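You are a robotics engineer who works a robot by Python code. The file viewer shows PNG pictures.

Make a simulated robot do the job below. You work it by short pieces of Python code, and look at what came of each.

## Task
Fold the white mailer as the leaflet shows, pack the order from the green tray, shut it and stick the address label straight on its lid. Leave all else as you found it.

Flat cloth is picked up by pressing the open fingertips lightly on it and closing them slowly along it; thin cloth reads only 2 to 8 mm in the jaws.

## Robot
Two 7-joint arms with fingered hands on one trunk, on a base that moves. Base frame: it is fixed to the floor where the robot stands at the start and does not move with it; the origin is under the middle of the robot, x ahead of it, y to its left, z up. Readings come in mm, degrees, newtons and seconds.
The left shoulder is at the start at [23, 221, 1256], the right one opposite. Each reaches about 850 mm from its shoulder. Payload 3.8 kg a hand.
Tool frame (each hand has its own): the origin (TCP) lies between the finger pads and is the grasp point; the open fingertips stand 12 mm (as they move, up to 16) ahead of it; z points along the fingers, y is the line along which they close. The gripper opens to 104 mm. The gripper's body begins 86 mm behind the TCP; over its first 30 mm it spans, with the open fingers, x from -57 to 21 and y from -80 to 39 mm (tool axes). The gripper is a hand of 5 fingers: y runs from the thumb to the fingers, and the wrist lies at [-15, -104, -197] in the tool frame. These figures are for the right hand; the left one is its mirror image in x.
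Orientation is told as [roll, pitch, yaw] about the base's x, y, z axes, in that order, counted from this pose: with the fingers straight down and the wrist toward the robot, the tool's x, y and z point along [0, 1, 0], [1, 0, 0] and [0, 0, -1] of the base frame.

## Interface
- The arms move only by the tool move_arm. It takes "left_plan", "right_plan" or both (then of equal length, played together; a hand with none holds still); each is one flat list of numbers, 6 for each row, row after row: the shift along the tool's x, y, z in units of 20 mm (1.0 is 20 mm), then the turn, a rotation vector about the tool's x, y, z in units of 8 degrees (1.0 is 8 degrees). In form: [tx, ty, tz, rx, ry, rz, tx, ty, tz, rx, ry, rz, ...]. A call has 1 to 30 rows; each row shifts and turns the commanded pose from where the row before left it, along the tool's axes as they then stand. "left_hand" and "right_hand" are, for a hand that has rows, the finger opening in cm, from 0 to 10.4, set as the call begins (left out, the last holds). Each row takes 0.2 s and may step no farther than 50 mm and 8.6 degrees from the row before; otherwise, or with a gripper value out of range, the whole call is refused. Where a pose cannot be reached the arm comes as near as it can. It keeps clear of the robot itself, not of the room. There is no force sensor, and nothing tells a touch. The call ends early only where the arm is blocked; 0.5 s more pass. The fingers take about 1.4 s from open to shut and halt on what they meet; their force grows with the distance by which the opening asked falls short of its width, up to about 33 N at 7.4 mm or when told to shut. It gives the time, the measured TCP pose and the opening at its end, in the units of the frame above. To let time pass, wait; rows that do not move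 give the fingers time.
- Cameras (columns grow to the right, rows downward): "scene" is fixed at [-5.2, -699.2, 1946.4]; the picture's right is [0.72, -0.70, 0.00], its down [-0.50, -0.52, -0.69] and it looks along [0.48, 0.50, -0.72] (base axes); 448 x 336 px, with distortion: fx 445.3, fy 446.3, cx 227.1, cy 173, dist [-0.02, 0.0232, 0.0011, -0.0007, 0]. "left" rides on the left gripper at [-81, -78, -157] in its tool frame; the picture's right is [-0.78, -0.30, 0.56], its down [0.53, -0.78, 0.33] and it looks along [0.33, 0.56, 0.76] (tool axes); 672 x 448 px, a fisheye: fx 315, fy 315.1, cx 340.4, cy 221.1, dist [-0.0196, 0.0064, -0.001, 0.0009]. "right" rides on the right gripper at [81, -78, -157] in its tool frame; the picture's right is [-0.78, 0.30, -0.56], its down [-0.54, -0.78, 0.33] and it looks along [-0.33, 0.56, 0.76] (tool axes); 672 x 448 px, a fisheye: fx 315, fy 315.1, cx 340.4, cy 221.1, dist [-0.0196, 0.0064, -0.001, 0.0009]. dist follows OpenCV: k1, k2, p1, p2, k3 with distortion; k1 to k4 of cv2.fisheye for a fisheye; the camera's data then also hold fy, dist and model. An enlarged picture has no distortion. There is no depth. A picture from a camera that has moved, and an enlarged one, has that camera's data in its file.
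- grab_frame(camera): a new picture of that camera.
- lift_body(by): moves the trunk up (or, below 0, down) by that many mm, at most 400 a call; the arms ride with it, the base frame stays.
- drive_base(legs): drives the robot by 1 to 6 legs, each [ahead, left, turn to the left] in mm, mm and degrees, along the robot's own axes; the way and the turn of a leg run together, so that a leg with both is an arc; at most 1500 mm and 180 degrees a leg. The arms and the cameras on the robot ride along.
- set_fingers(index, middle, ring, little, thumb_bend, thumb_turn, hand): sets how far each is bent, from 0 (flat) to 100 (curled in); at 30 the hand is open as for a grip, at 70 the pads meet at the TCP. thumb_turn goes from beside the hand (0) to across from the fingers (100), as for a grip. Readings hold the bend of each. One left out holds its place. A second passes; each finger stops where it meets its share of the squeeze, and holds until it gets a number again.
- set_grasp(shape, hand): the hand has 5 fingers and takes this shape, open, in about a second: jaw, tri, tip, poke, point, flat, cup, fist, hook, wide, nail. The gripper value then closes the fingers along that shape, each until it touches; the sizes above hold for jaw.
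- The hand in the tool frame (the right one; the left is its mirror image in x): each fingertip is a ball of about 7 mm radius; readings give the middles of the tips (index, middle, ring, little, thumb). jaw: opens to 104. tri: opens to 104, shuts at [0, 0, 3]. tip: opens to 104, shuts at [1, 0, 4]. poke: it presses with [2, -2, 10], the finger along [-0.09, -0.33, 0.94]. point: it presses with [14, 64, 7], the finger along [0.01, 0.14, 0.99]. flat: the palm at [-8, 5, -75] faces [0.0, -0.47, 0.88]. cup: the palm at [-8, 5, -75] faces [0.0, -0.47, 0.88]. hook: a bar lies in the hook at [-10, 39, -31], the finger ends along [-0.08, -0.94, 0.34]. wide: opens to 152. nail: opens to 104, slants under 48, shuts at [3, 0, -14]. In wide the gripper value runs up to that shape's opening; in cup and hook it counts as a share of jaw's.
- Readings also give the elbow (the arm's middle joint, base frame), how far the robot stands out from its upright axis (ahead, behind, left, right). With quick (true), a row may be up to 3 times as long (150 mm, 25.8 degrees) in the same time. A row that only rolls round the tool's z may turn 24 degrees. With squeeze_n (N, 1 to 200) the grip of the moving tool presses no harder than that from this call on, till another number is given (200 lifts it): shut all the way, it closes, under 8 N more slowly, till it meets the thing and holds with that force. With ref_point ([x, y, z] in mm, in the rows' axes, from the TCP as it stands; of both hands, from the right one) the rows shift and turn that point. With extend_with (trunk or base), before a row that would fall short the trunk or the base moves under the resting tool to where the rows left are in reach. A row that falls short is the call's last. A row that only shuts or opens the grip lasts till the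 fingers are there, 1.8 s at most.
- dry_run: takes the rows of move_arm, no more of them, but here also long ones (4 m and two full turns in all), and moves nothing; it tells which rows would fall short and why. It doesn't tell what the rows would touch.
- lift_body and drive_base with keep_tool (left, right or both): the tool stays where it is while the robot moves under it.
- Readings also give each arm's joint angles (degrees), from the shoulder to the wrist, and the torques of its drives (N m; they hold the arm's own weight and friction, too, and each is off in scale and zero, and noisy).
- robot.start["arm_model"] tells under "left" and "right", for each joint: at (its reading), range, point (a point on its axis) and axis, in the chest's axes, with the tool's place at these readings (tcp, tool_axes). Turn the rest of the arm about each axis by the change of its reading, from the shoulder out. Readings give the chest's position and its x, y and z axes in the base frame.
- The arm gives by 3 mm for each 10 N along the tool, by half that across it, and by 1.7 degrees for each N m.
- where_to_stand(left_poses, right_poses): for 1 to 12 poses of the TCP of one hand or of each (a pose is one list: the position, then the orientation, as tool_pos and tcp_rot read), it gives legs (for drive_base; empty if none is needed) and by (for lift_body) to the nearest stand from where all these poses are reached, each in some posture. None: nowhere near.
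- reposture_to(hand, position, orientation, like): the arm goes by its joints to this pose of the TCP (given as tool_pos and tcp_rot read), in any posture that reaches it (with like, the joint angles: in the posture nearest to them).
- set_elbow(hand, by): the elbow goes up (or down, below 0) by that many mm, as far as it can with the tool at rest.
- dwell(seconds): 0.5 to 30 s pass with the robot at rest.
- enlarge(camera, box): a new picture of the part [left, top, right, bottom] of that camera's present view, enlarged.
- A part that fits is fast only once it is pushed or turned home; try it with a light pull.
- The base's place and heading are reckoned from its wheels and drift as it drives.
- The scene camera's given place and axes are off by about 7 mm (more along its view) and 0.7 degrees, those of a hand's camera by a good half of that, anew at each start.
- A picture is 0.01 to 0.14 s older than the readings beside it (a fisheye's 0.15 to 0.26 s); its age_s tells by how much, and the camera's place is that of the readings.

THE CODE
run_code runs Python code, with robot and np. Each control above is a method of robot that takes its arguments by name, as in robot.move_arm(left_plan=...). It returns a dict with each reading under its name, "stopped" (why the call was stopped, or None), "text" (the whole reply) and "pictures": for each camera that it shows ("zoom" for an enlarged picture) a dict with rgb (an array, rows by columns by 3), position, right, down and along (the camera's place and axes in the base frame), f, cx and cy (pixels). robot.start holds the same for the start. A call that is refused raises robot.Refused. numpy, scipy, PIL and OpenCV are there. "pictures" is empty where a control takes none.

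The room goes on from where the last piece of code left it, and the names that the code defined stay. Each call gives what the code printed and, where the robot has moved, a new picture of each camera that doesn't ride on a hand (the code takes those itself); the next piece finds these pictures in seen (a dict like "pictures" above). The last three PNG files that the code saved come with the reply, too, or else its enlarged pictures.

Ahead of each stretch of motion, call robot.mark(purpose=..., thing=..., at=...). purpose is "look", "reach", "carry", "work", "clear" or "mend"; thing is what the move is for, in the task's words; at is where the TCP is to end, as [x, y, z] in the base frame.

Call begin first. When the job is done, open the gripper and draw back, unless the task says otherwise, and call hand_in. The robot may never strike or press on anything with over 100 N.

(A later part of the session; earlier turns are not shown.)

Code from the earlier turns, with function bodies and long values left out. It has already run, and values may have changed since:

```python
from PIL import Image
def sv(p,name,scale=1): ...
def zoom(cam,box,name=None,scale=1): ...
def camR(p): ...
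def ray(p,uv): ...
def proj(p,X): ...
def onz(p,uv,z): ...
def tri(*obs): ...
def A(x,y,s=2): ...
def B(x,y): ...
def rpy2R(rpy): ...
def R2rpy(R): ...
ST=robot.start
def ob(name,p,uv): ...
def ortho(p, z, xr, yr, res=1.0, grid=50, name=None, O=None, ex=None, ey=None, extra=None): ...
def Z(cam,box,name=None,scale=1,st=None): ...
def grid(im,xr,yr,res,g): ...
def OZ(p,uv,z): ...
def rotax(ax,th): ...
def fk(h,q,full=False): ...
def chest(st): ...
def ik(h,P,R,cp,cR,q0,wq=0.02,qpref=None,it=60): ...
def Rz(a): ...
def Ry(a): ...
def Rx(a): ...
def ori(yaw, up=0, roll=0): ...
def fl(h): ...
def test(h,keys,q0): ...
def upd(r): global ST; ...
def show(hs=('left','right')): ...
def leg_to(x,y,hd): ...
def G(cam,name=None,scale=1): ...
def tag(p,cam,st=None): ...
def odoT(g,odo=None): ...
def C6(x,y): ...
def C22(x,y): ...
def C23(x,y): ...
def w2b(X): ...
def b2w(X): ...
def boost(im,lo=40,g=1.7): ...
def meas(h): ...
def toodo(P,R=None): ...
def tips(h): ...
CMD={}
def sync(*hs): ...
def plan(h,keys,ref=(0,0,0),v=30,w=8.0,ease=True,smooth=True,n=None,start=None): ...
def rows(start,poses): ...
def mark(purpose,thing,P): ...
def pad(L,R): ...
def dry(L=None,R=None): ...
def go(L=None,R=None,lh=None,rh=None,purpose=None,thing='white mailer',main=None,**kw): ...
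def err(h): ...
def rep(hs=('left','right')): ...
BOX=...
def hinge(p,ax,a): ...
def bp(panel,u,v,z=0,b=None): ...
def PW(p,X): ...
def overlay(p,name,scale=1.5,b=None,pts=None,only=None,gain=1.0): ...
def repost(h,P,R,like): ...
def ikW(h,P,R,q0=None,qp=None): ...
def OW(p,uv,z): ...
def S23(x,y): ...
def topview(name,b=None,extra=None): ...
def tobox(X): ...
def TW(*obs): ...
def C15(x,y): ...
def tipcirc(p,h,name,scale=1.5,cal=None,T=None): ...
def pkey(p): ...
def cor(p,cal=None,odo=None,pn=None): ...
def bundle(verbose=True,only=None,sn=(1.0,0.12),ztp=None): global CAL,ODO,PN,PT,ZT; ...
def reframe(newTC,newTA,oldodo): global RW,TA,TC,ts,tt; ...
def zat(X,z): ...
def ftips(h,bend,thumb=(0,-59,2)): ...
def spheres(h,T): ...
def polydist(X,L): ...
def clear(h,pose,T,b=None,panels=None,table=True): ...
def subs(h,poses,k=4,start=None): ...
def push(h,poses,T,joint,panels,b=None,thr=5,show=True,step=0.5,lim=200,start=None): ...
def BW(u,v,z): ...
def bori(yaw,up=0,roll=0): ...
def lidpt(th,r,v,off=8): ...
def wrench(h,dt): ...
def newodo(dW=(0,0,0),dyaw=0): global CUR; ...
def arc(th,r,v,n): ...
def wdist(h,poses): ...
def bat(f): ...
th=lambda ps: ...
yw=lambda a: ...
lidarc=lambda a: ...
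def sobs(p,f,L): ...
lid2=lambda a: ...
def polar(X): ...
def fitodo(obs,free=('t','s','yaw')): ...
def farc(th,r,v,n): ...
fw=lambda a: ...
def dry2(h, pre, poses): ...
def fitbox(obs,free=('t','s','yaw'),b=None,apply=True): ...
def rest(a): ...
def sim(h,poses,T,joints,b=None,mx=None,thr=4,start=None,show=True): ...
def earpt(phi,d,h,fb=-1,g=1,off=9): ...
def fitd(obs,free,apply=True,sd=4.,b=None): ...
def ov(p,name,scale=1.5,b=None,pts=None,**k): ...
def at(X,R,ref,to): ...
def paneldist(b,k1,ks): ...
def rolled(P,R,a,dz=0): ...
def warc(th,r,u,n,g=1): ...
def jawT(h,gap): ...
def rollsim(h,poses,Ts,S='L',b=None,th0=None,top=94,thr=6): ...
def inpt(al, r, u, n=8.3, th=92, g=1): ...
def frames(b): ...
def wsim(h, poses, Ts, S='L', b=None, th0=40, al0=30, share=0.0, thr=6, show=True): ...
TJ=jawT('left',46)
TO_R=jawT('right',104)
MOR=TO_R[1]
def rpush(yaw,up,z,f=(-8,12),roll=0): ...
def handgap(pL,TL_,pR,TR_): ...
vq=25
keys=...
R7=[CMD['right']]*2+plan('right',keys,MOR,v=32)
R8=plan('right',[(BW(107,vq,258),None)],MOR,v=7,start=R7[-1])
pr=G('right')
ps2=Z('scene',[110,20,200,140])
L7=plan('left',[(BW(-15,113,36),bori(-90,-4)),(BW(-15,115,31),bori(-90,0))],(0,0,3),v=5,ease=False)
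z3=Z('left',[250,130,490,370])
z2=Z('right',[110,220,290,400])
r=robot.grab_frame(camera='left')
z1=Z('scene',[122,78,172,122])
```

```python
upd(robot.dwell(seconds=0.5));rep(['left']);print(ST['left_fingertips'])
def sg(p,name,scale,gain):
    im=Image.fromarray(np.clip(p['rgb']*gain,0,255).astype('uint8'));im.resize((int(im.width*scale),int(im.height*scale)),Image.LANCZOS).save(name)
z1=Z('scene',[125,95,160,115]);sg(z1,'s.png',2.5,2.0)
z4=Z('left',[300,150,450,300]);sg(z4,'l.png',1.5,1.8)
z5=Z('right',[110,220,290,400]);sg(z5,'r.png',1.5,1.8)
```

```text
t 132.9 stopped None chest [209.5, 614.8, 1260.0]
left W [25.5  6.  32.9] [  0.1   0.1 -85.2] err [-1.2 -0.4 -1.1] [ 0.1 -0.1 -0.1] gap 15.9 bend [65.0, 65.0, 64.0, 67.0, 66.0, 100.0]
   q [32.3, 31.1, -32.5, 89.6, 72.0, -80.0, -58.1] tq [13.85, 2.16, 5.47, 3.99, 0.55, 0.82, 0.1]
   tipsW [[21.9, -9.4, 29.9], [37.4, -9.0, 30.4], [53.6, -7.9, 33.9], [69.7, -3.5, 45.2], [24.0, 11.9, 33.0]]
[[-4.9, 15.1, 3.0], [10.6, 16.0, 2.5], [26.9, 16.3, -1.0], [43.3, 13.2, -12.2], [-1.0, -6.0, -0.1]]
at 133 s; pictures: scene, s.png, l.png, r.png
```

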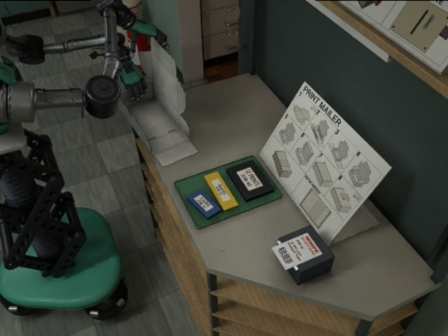

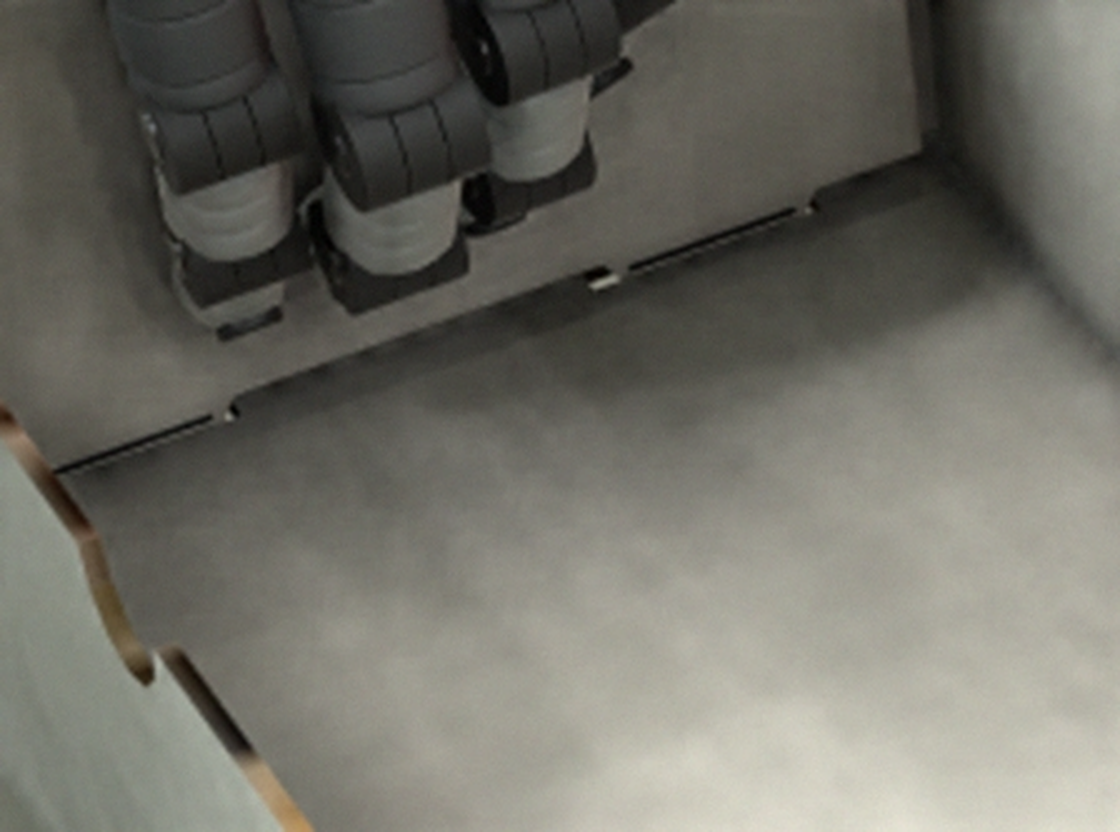

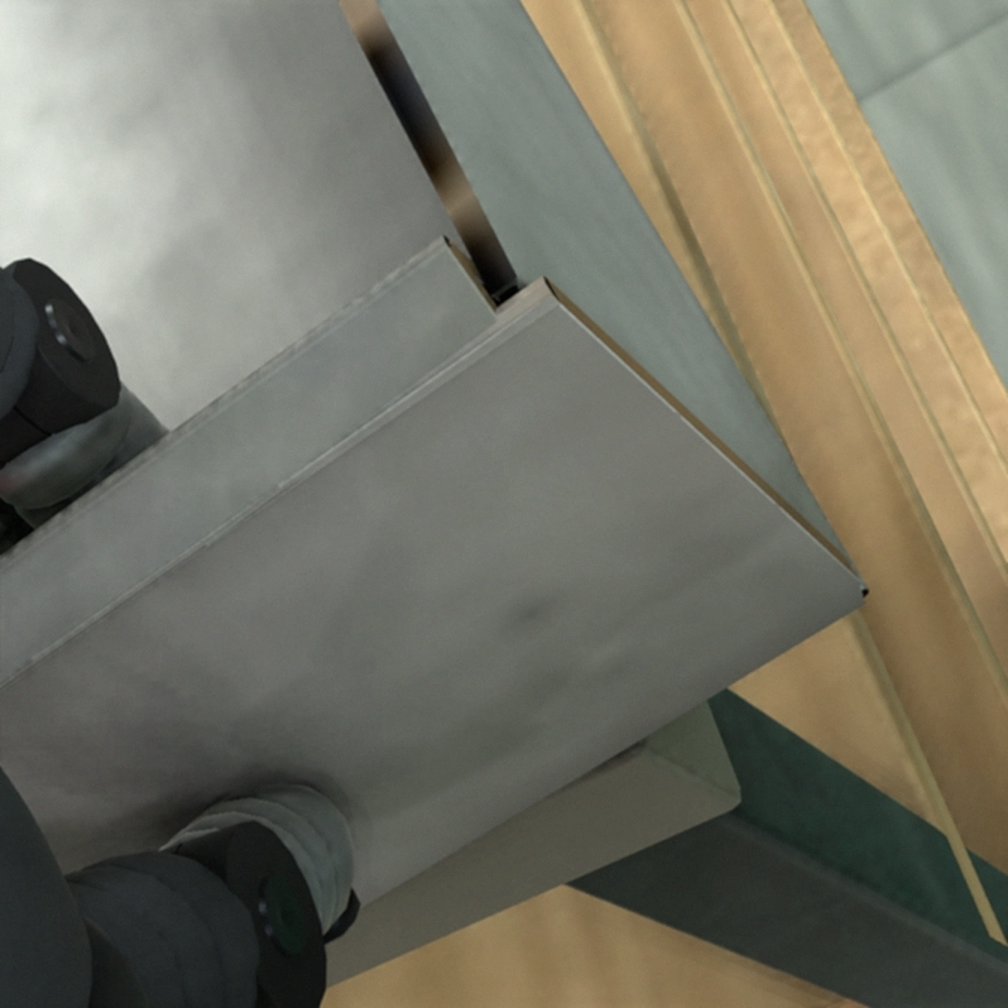

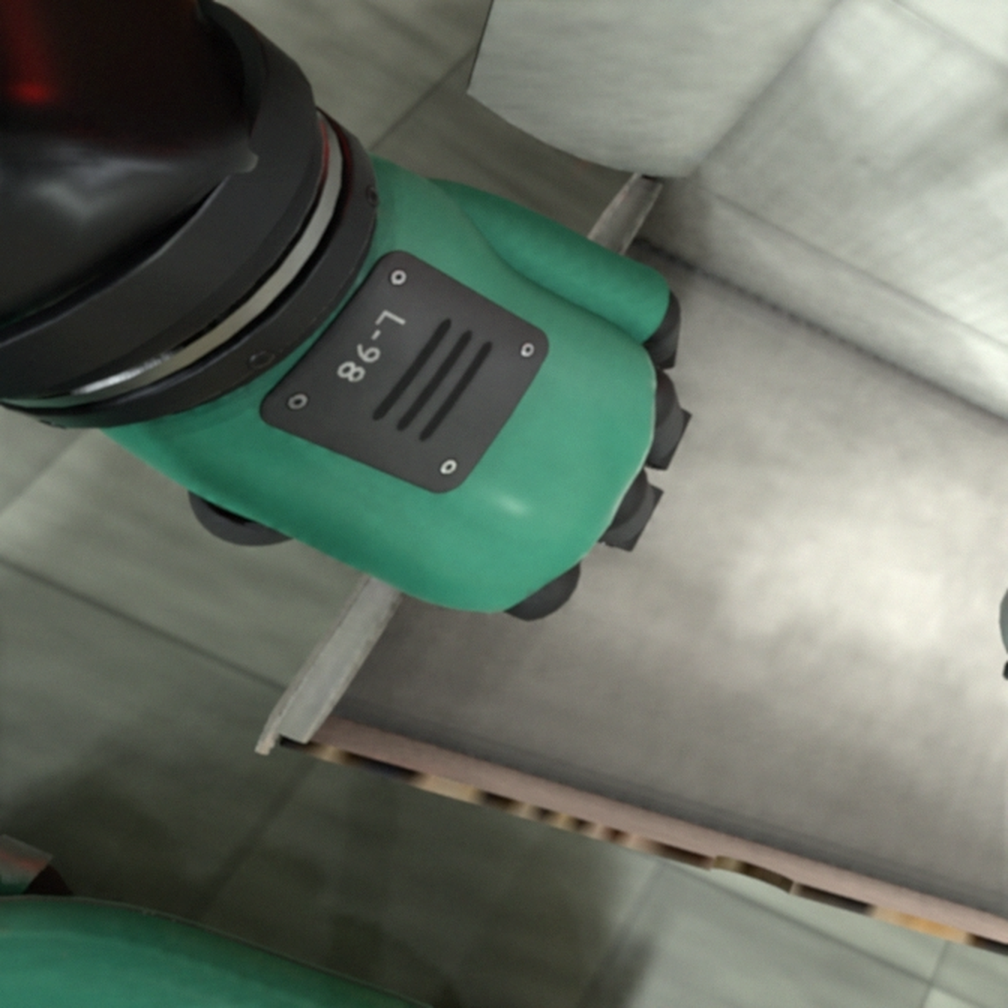

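```python
ps2=Z('scene',[115,30,205,170]);sg(ps2,'s.png',2,1.5)
pr=G('right');sg(pr,'r.png',1.5,1.3)
pl=G('left');sg(pl,'l.png',1.5,1.3)
```

```text
at 133 s; pictures: s.png, r.png, l.png
```

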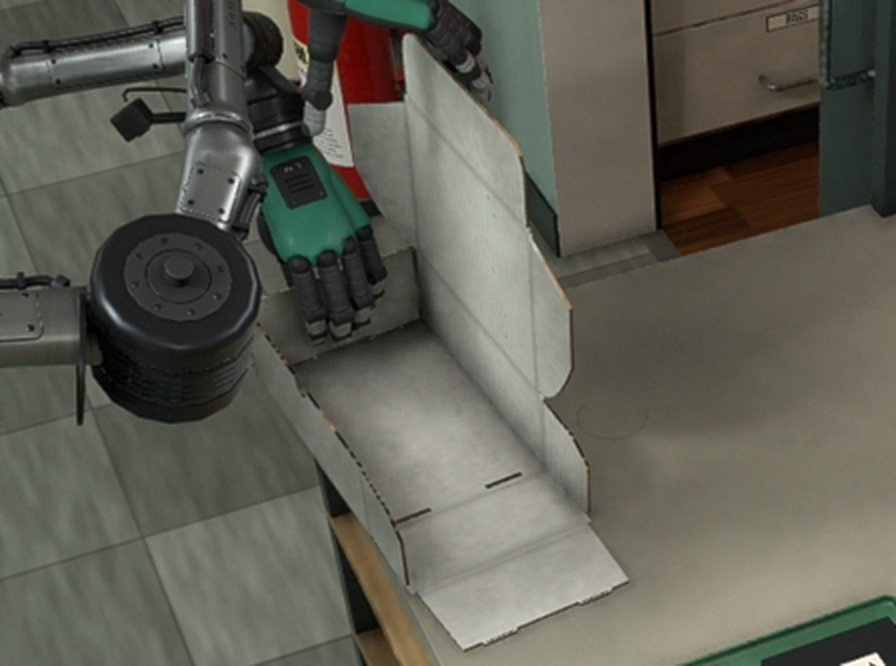

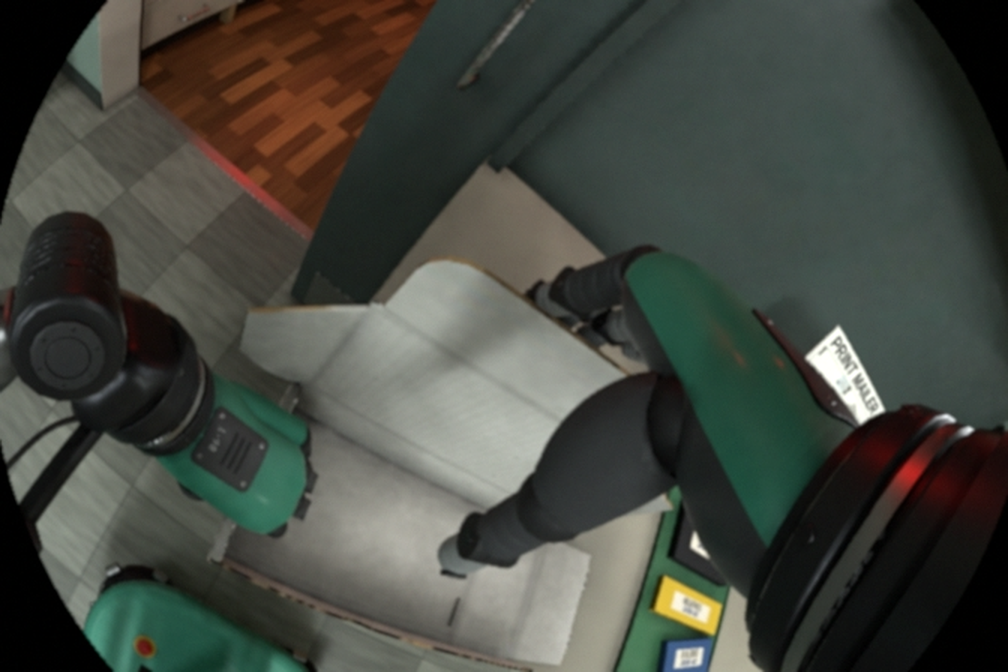

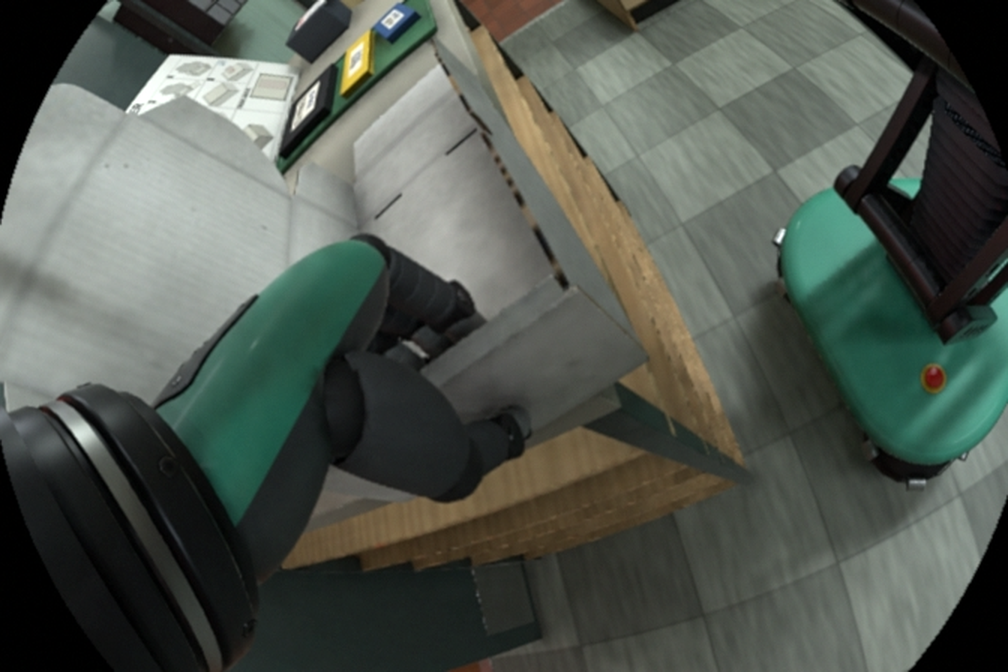

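```python
BOX.update(aL=None,pL=65,iL=115,aR=0)
obs=sobs(ps2,A,[(487,487,'base',24,-110.5),(521,475,'base',55,-110.5),(430,510,'base',-24,-110.5),(629,580,'iR',69.3,-262),(462,650,'iR',-69.3,-262),(572,307,'wR',263,-166),(405,102,'lid',290,106),(527,228,'lid',290,-106),(403,556,'eFR',-139.5,-159) ][:8])
obs+=sobs(pl,C15,[(376,218,'base',55,-110.5),(401,195,'base',24,-110.5),(447,154,'base',-24,-110.5),(476,129,'base',-55,-110.5),(354,141,'iR',69.3,-262),(648,358,'oL',-76.5,117.5),(575,286,'oL',-76.5,188)])
obs+=sobs(pr,C15,[(450,626,'base',-55,-110.5),(458,598,'base',-24,-110.5),(590,556,'iR',69.3,-262),(558,664,'iR',-69.3,-262),(247,309,'wL',263,166),(673,509,'wR',263,-166)])
b=fitd(obs,('t','s','yaw','B','oL','roll','pitch','z','oR'),apply=False)
b=fitd(obs,('t','s','yaw','B','oL'))
ov(ps2,'s.png',2,gain=1.5)
```

```text
{'t': 58.0, 's': -109.4, 'yaw': 5.3, 'B': 88.0, 'oL': 92.5, 'roll': -0.0, 'pitch': -0.1, 'z': 0.8, 'oR': 0.0} hand offsets {'left': array([1.7, 1.3, 0.1]), 'right': array([-1.5,  0.3, -0.7])} res [0.4 0.6 0.5 1.1 1.  2.2 2.8 1.8 0.4 1.  0.8 0.2 1.1 0.3 0.  1.3 0.9 0.9 1.2 1.  0.8]
{'t': 58.0, 's': -109.3, 'yaw': 5.3, 'B': 88.1, 'oL': 92.4} hand offsets {'left': array([1.8, 1.2, 0. ]), 'right': array([-1.5,  0.4, -0.8])} res [0.4 0.6 0.6 1.2 1.  2.2 2.8 1.9 0.3 0.9 0.8 0.2 1.2 0.4 0.1 1.3 0.9 0.9 1.2 1.  0.9]
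at 133 s; pictures: s.png
```

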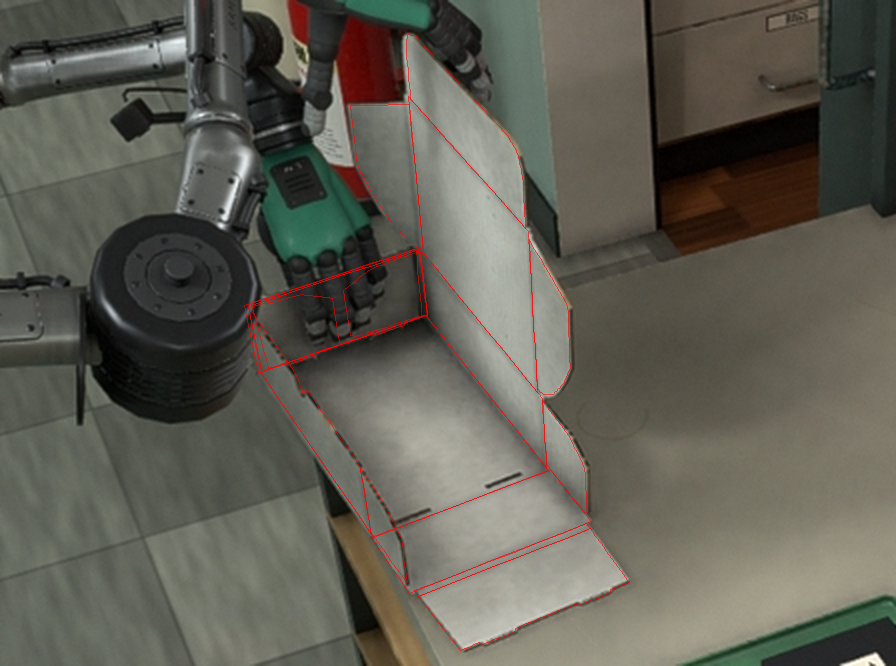

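```python
def boxM(b): 
    M=np.eye(4);M[:3,:3]=Rz(b['yaw']);M[:3,3]=[b['t'],b['s'],0];return M
def ride(pose,b0,b1):
    M=boxM(b1)@np.linalg.inv(boxM(b0));return (M[:3,:3]@pose[0]+M[:3,3],M[:3,:3]@pose[1])
def blend(b0,b1,f): return dict(b0,**{k:b0[k]+(b1[k]-b0[k])*f for k in ('t','s','yaw')})
B0=dict(BOX);B1=dict(BOX,t=56,s=-132,yaw=-25)
fs=(1-np.cos(np.linspace(0,np.pi,11)[1:]))/2
L8=[CMD['left']]*3+[ride(CMD['left'],B0,blend(B0,B1,f)) for f in fs]
bs=[B0]*3+[blend(B0,B1,f) for f in fs]
def BW1(u,v,z,b=B1): return (boxM(b)@[u,v,z,1])[:3]
Rhov=Rz(B1['yaw'])@ori(-18,0)
R8=plan('right',[(BW(116,vq,275),None),(BW(108,vq-8,305),None),(BW(50,vq-50,300),bori(-8,0)),(BW1(40,-150,215),Rz(B1['yaw'])@ori(-8,0)),(BW1(48,-205,125),Rhov)],MOR,v=30,n=len(L8))
print(len(L8),len(R8),wdist('left',L8),wdist('right',R8))
for i,ps in enumerate(R8):
    b=bs[min(i,len(bs)-1)];print(i,np.round(ps[0]).astype(int).tolist(),{k:v for k,v in clear('right',ps,TO_R,b).items() if v[0]<25},handgap(L8[min(i,len(L8)-1)],TJ,ps,TO_R))
r=dry(L=L8,R=R8)
topview('top.png',B1)
```

```text
13 16 [484 484 484 486 494 506 521 538 554 569 581 588 591] [490 492 475 450 427 408 391 374 360 347 338 333 328 327 330 333]
0 [108, -67, 272] {'tuck': (14.5, 'index', [361, 43, -23])} (122, 'wrist', 'thumb')
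1 [108, -72, 299] {'tuck': (20.6, 'middle', [367, 21, -26])} (142, 'wrist', 'thumb')
2 [92, -85, 308] {'tuck': (14.6, 'middle', [375, 7, -7])} (156, 'wrist', 'thumb')
3 [70, -100, 307] {'tuck': (16.7, 'index', [374, 10, 15])} (166, 'wrist', 'thumb')
4 [50, -117, 304] {} (180, 'wrist', 'thumb')
5 [35, -135, 298] {} (191, 'wrist', 'index')
6 [23, -154, 289] {} (201, 'wrist', 'index')
7 [12, -174, 278] {} (207, 'palm', 'index')
8 [3, -193, 265] {} (212, 'palm', 'index')
9 [-5, -212, 251] {} (219, 'palm', 'index')
10 [-11, -230, 234] {} (227, 'palm', 'thumb')
11 [-15, -246, 216] {} (229, 'palm', 'thumb')
12 [-19, -261, 194] {} (228, 'middle', 'thumb')
13 [-22, -274, 169] {'wR': (24.6, 'index', [236, -169, 32])} (224, 'middle', 'thumb')
14 [-23, -285, 144] {'wR': (24.3, 'index', [211, -182, 28])} (217, 'wrist', 'cam')
15 [-23, -290, 129] {} (210, 'palm', 'cam')
dry 16 rows: every row is in reach
left fingertips at the last pose, as now bent (base frame): [[741.0, 532.0, 882.0], [752.0, 521.0, 882.0], [763.0, 509.0, 886.0], [776.0, 499.0, 897.0], [758.0, 544.0, 885.0]]
right fingertips at the last pose, as now bent (base frame): [[598.0, 265.0, 975.0], [584.0, 256.0, 974.0], [570.0, 248.0, 978.0], [554.0, 243.0, 997.0], [537.0, 365.0, 976.0]]
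at 133 s; pictures: scene, top.png
```

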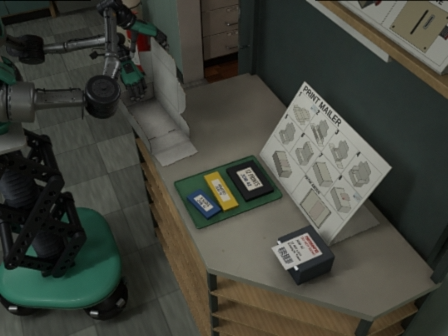

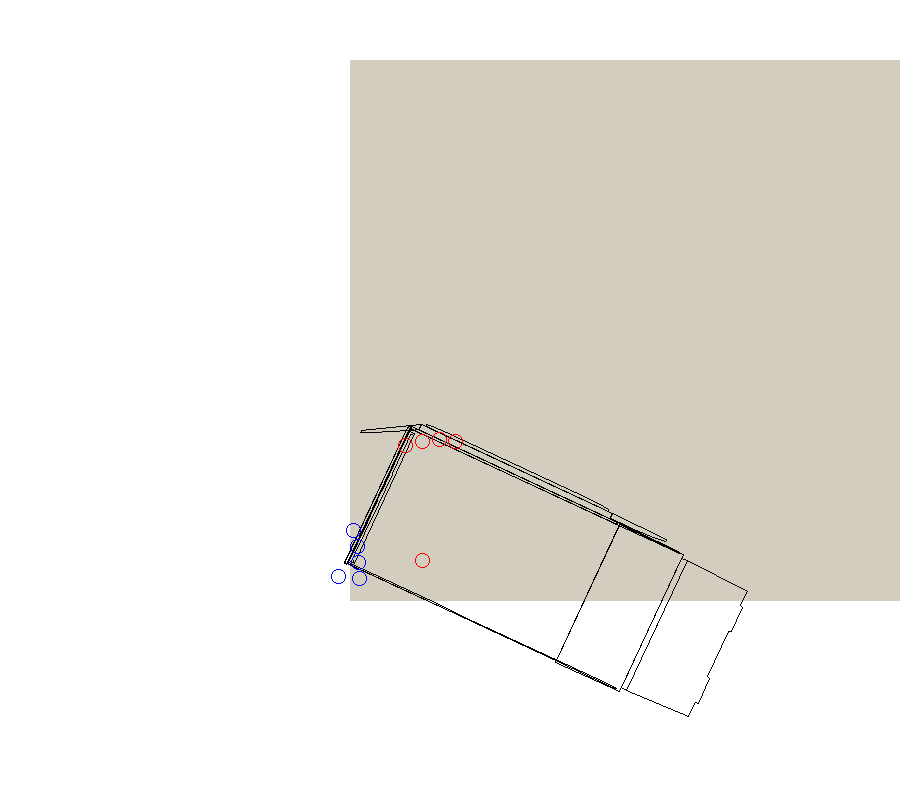

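```python
r=go(L=L8,R=R8,lh=0,purpose='carry',thing='white mailer',main='left',squeeze_n=200)
rep()
BOX.update(B1)
ps2=Z('scene',[100,50,200,180]);ov(ps2,'s.png',2,gain=1.5)
pr=G('right');ov(pr,'r.png',1.5,gain=1.3)
pl=G('left');ov(pl,'l.png',1.5,gain=1.3)
```

```text
t 136.6 stopped None chest [210.2, 614.9, 1260.9]
left W [ 84.5 -19.1  32.2] [   0.    -0.1 -115.2] err [-2.9 -2.8 -1.8] [-0.1  0.   0.2] gap 10.8 bend [65.0, 67.0, 68.0, 70.0, 68.0, 100.0]
   q [55.9, 13.7, -41.5, 48.7, 76.4, -94.1, -95.2] tq [17.27, 0.45, 4.33, 4.53, 0.59, 0.15, 0.09]
   tipsW [[73.5, -29.7, 28.1], [88.9, -34.6, 29.5], [103.5, -41.4, 33.8], [117.9, -46.5, 45.8], [85.3, -15.3, 31.7]]
right W [ -20.5 -293.7  126.9] [ -0.    0.2 -43.2] err [ 2.3 -3.9 -2.1] [ 0.1  0.1 -0.2] gap 104.1 bend [30.0, 29.0, 30.0, 30.0, 30.0, 97.0]
   q [80.8, 50.5, -93.5, 126.4, 44.5, -102.9, 118.2] tq [12.7, -0.05, 6.23, 1.71, -0.65, -0.4, 0.07]
   tipsW [[26.2, -327.6, 123.7], [16.2, -342.6, 122.5], [4.8, -355.0, 127.3], [-8.1, -364.3, 145.4], [-63.4, -253.4, 125.0]]
at 137 s; pictures: scene, s.png, r.png, l.png
```

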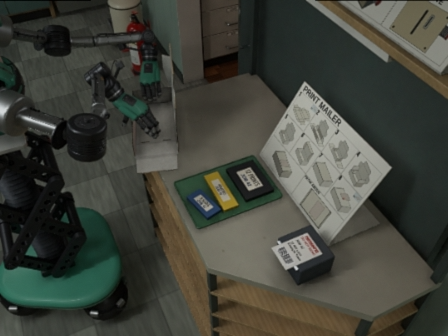

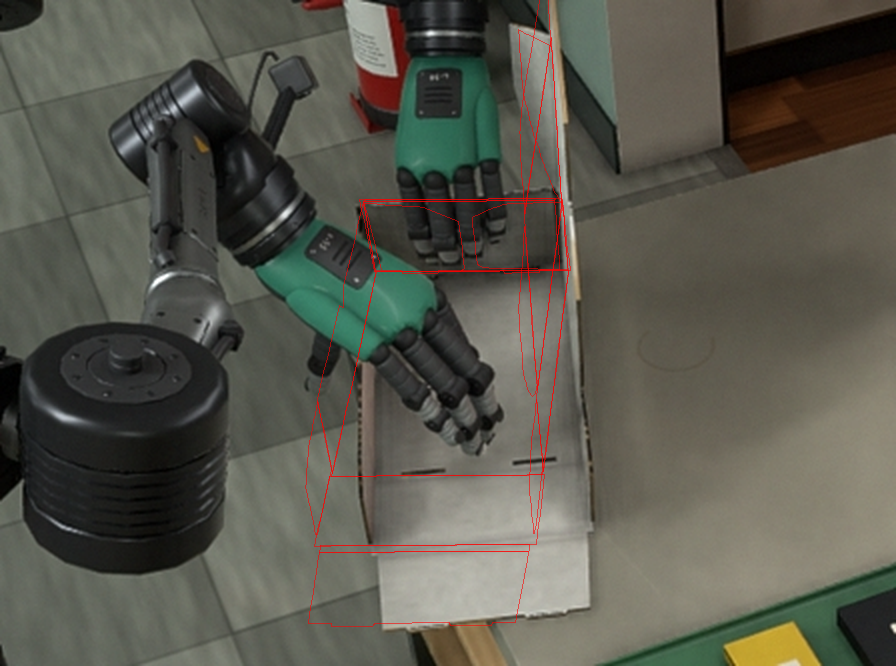

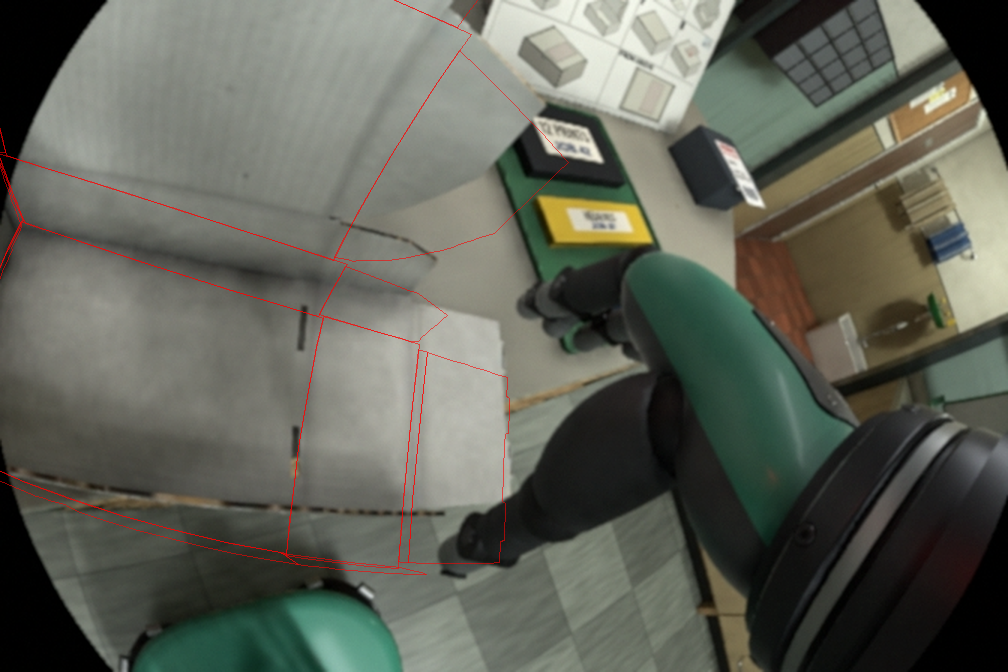

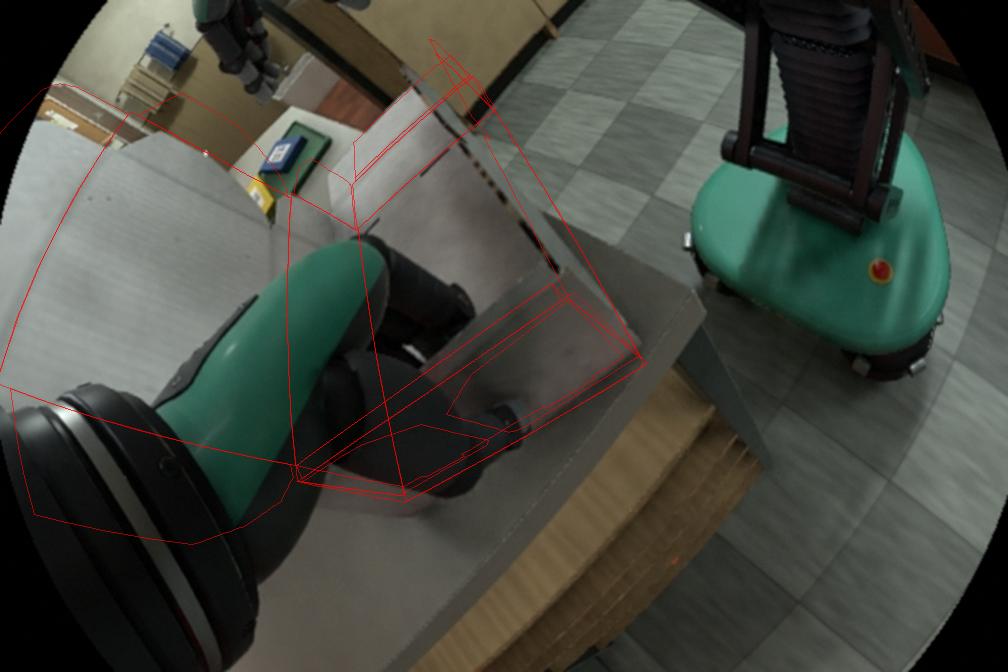

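```python
z4=Z('left',[300,150,450,300]);sg(z4,'l.png',1.5,1.8)
z1=Z('scene',[128,80,178,112]);sg(z1,'s.png',2.3,2.2)
obs=sobs(ps2,A,[(513,463,'base',24,-110.5),(556,459,'base',55,-110.5),(445,470,'base',-24,-110.5),(401,474,'base',-55,-110.5),(590,608,'iR',69.3,-262),(383,630,'iR',-69.3,-262)])
obs+=sobs(pr,C15,[(304,306,'base',55,-110.5),(301,350,'base',24,-110.5),(296,426,'base',-24,-110.5),(500,321,'iR',69.3,-262),(444,513,'eFR',-126.5,-184),(437,260,'eBR',126.5,-184),(546,103,'wR',263,-166)])
obs+=sobs(pl,C15,[(421,175,'base',-24,-110.5),(641,344,'oL',-76.5,117.5),(567,270,'oL',-76.5,188)])
b=fitd(obs,('t','s','yaw','B','F','oL'),b=dict(BOX,yaw=-17))
```

```text
{'t': 69.8, 's': -137.2, 'yaw': -17.6, 'B': 88.6, 'F': 89.5, 'oL': 91.6} hand offsets {'left': array([ 3.8,  0.1, -0.3]), 'right': array([ 2.2,  0.6, -1. ])} res [0.3 0.4 0.3 0.4 0.5 1.2 0.8 0.6 0.3 0.7 0.6 1.7 0.3 1.4 0.5 0. ]
at 137 s; pictures: l.png, s.png
```

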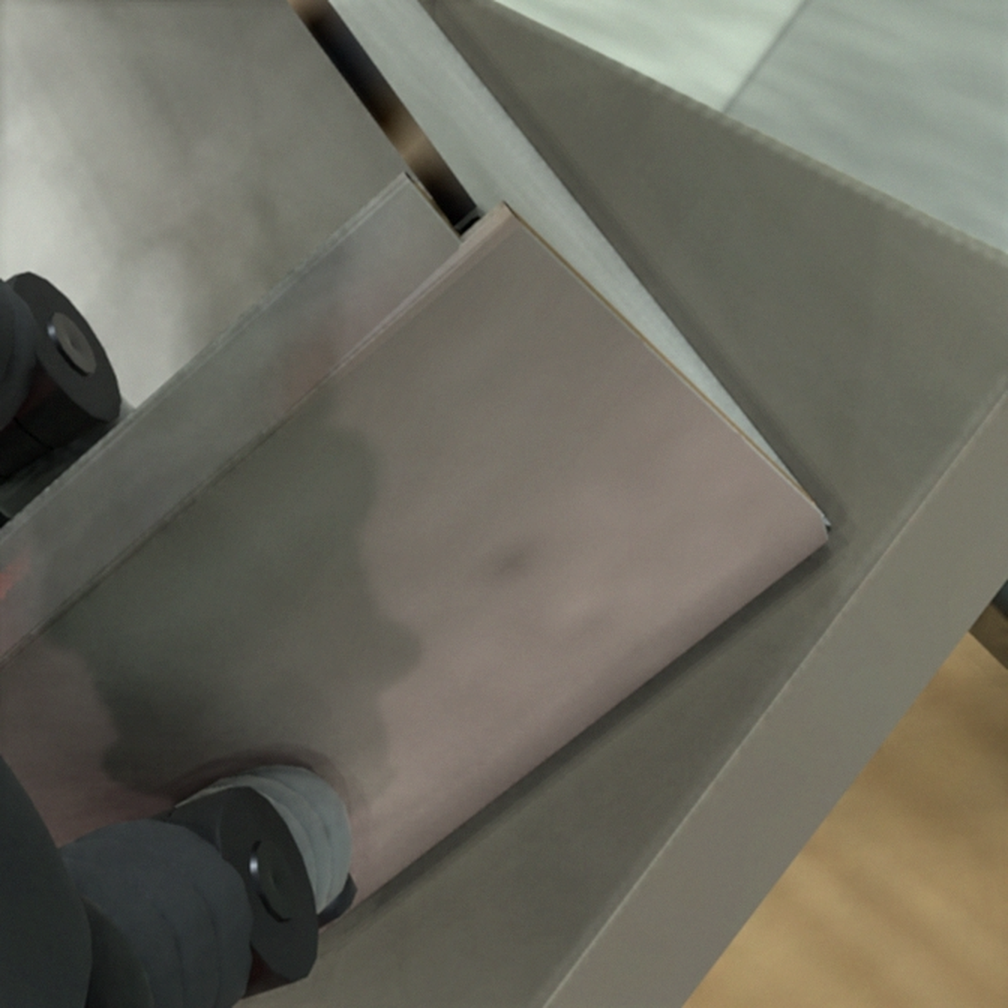

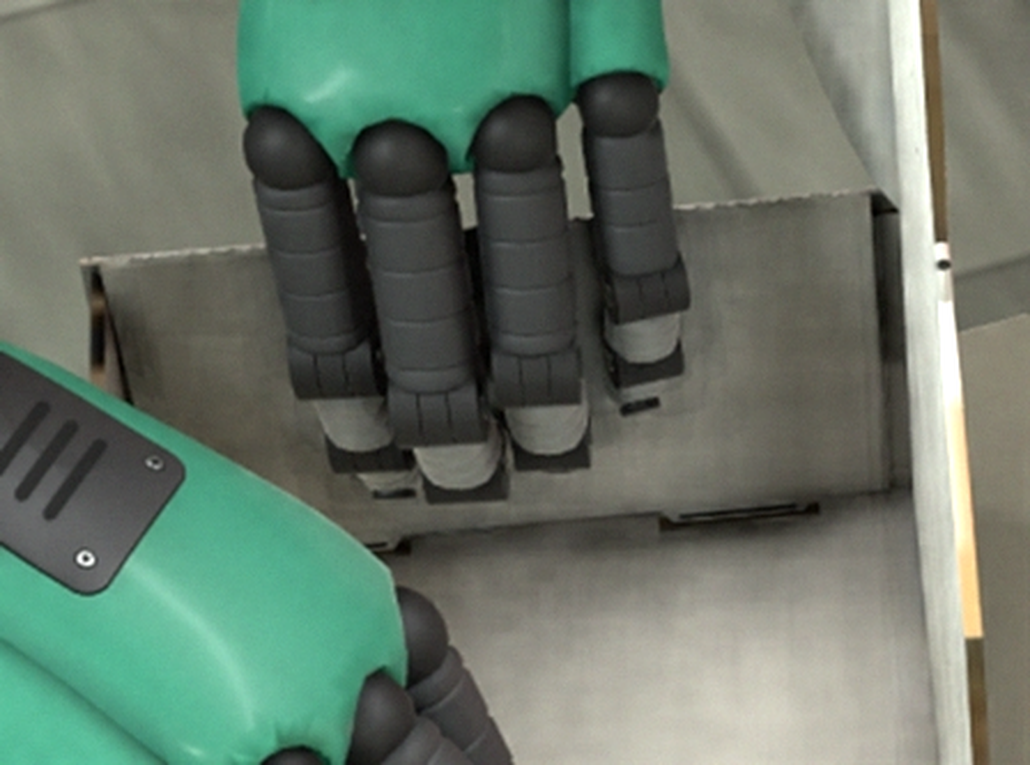

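```python
r=go(L=[CMD['left']],lh=4.0,purpose='clear',thing='left side wall of the white mailer')
rep(['left'])
z4=Z('left',[300,150,450,300]);sg(z4,'l.png',1.5,1.8)
z1=Z('scene',[128,80,178,112]);sg(z1,'s.png',2.3,2.2)
z2=Z('right',[0,90,140,330]);sg(z2,'r.png',1.5,1.8)
```

```text
t 138.7 stopped None chest [210.3, 614.7, 1260.9]
left W [ 84.5 -19.1  32.2] [   0.     0.  -115.2] err [-2.9 -2.8 -1.8] [0.  0.  0.2] gap 40.4 bend [54.0, 55.0, 54.0, 55.0, 54.0, 100.0]
   q [55.9, 13.7, -41.5, 48.8, 76.4, -94.1, -95.2] tq [17.6, 0.07, 4.17, 4.01, 0.59, 0.13, -0.02]
   tipsW [[66.6, -41.6, 28.6], [83.0, -48.1, 28.3], [97.4, -56.6, 32.4], [110.9, -64.0, 44.4], [96.8, 6.4, 29.9]]
at 139 s; pictures: scene, l.png, s.png, r.png
```

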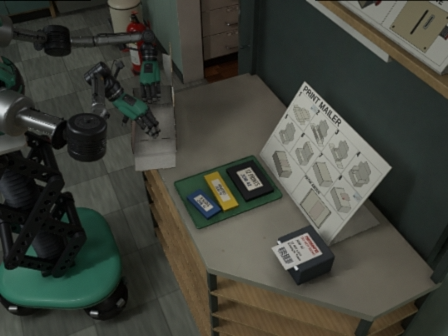

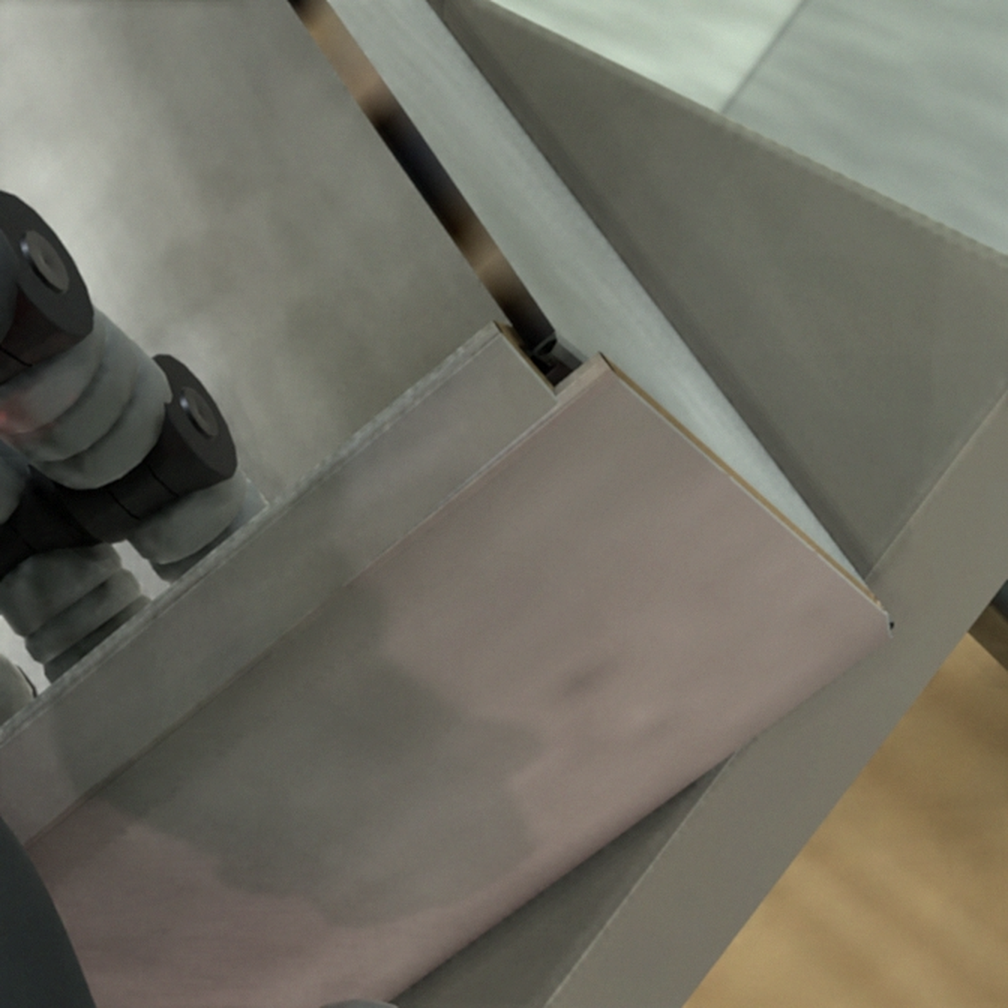

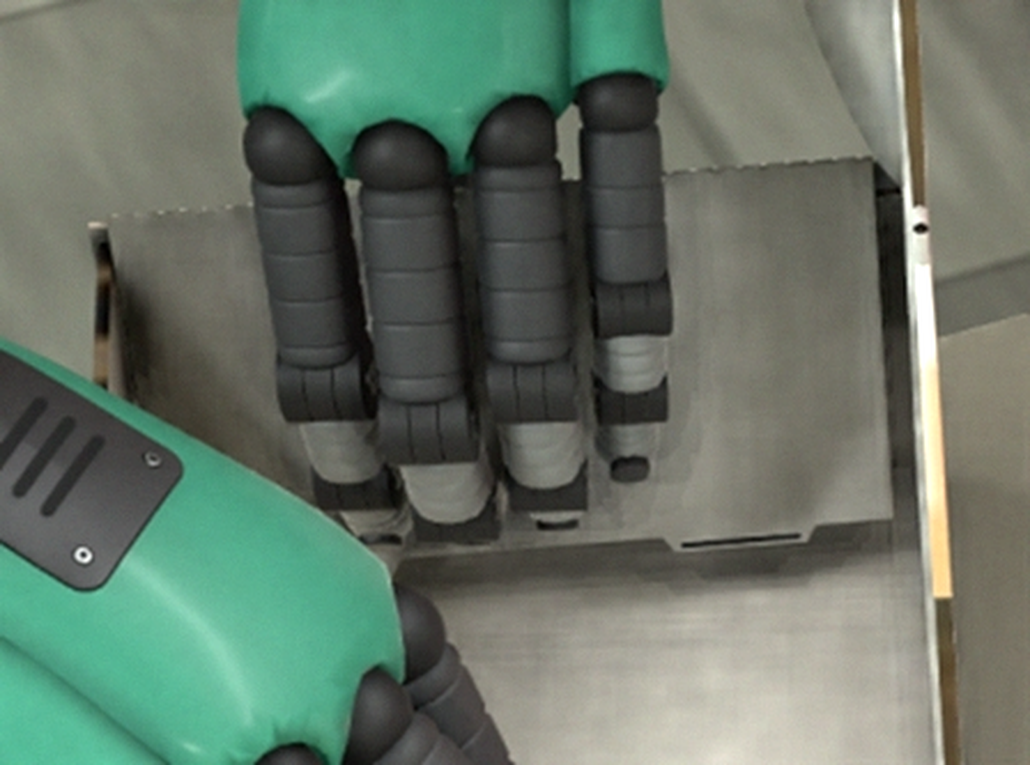

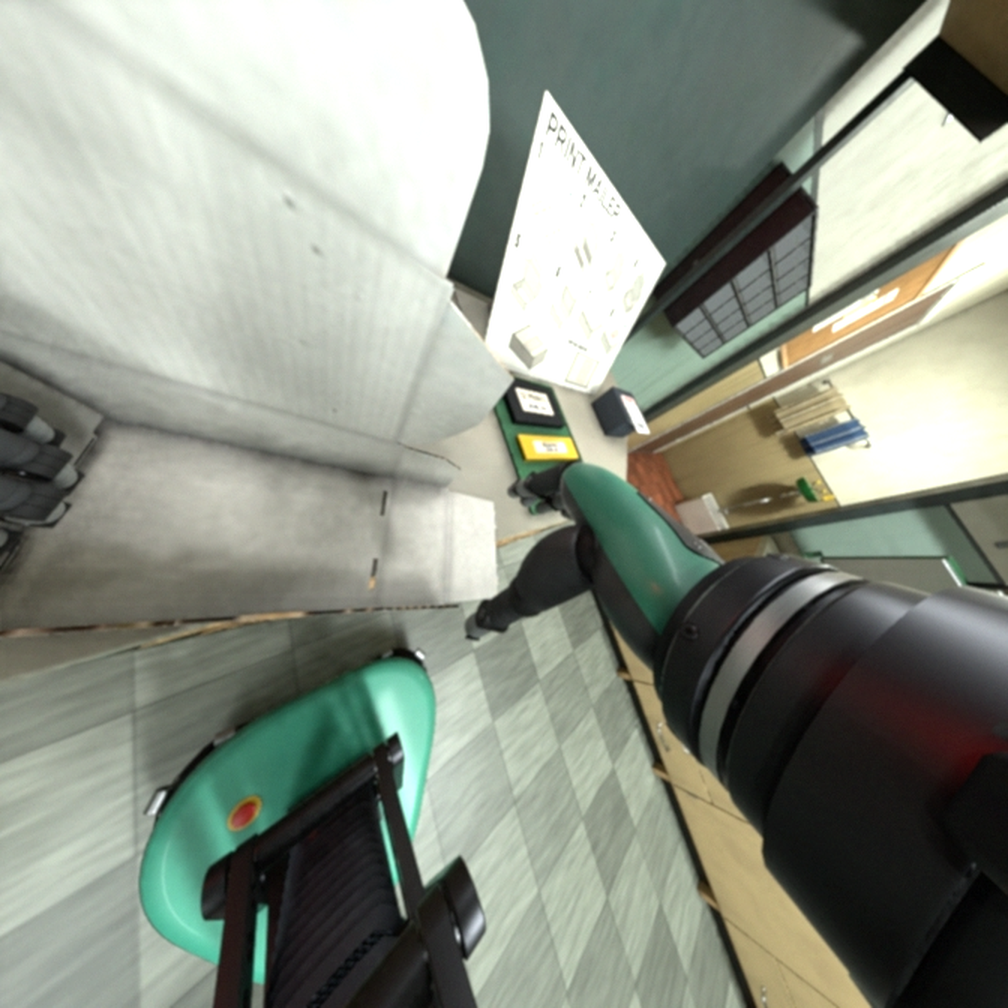

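```python
ps2=Z('scene',[100,50,200,180]);sg(ps2,'s.png',2,1.5)
pr=G('right');sg(pr,'r.png',1.5,1.3)
z3=Z('left',[250,50,490,290]);sg(z3,'l.png',1.5,1.5)
```

```text
at 139 s; pictures: s.png, r.png, l.png
```

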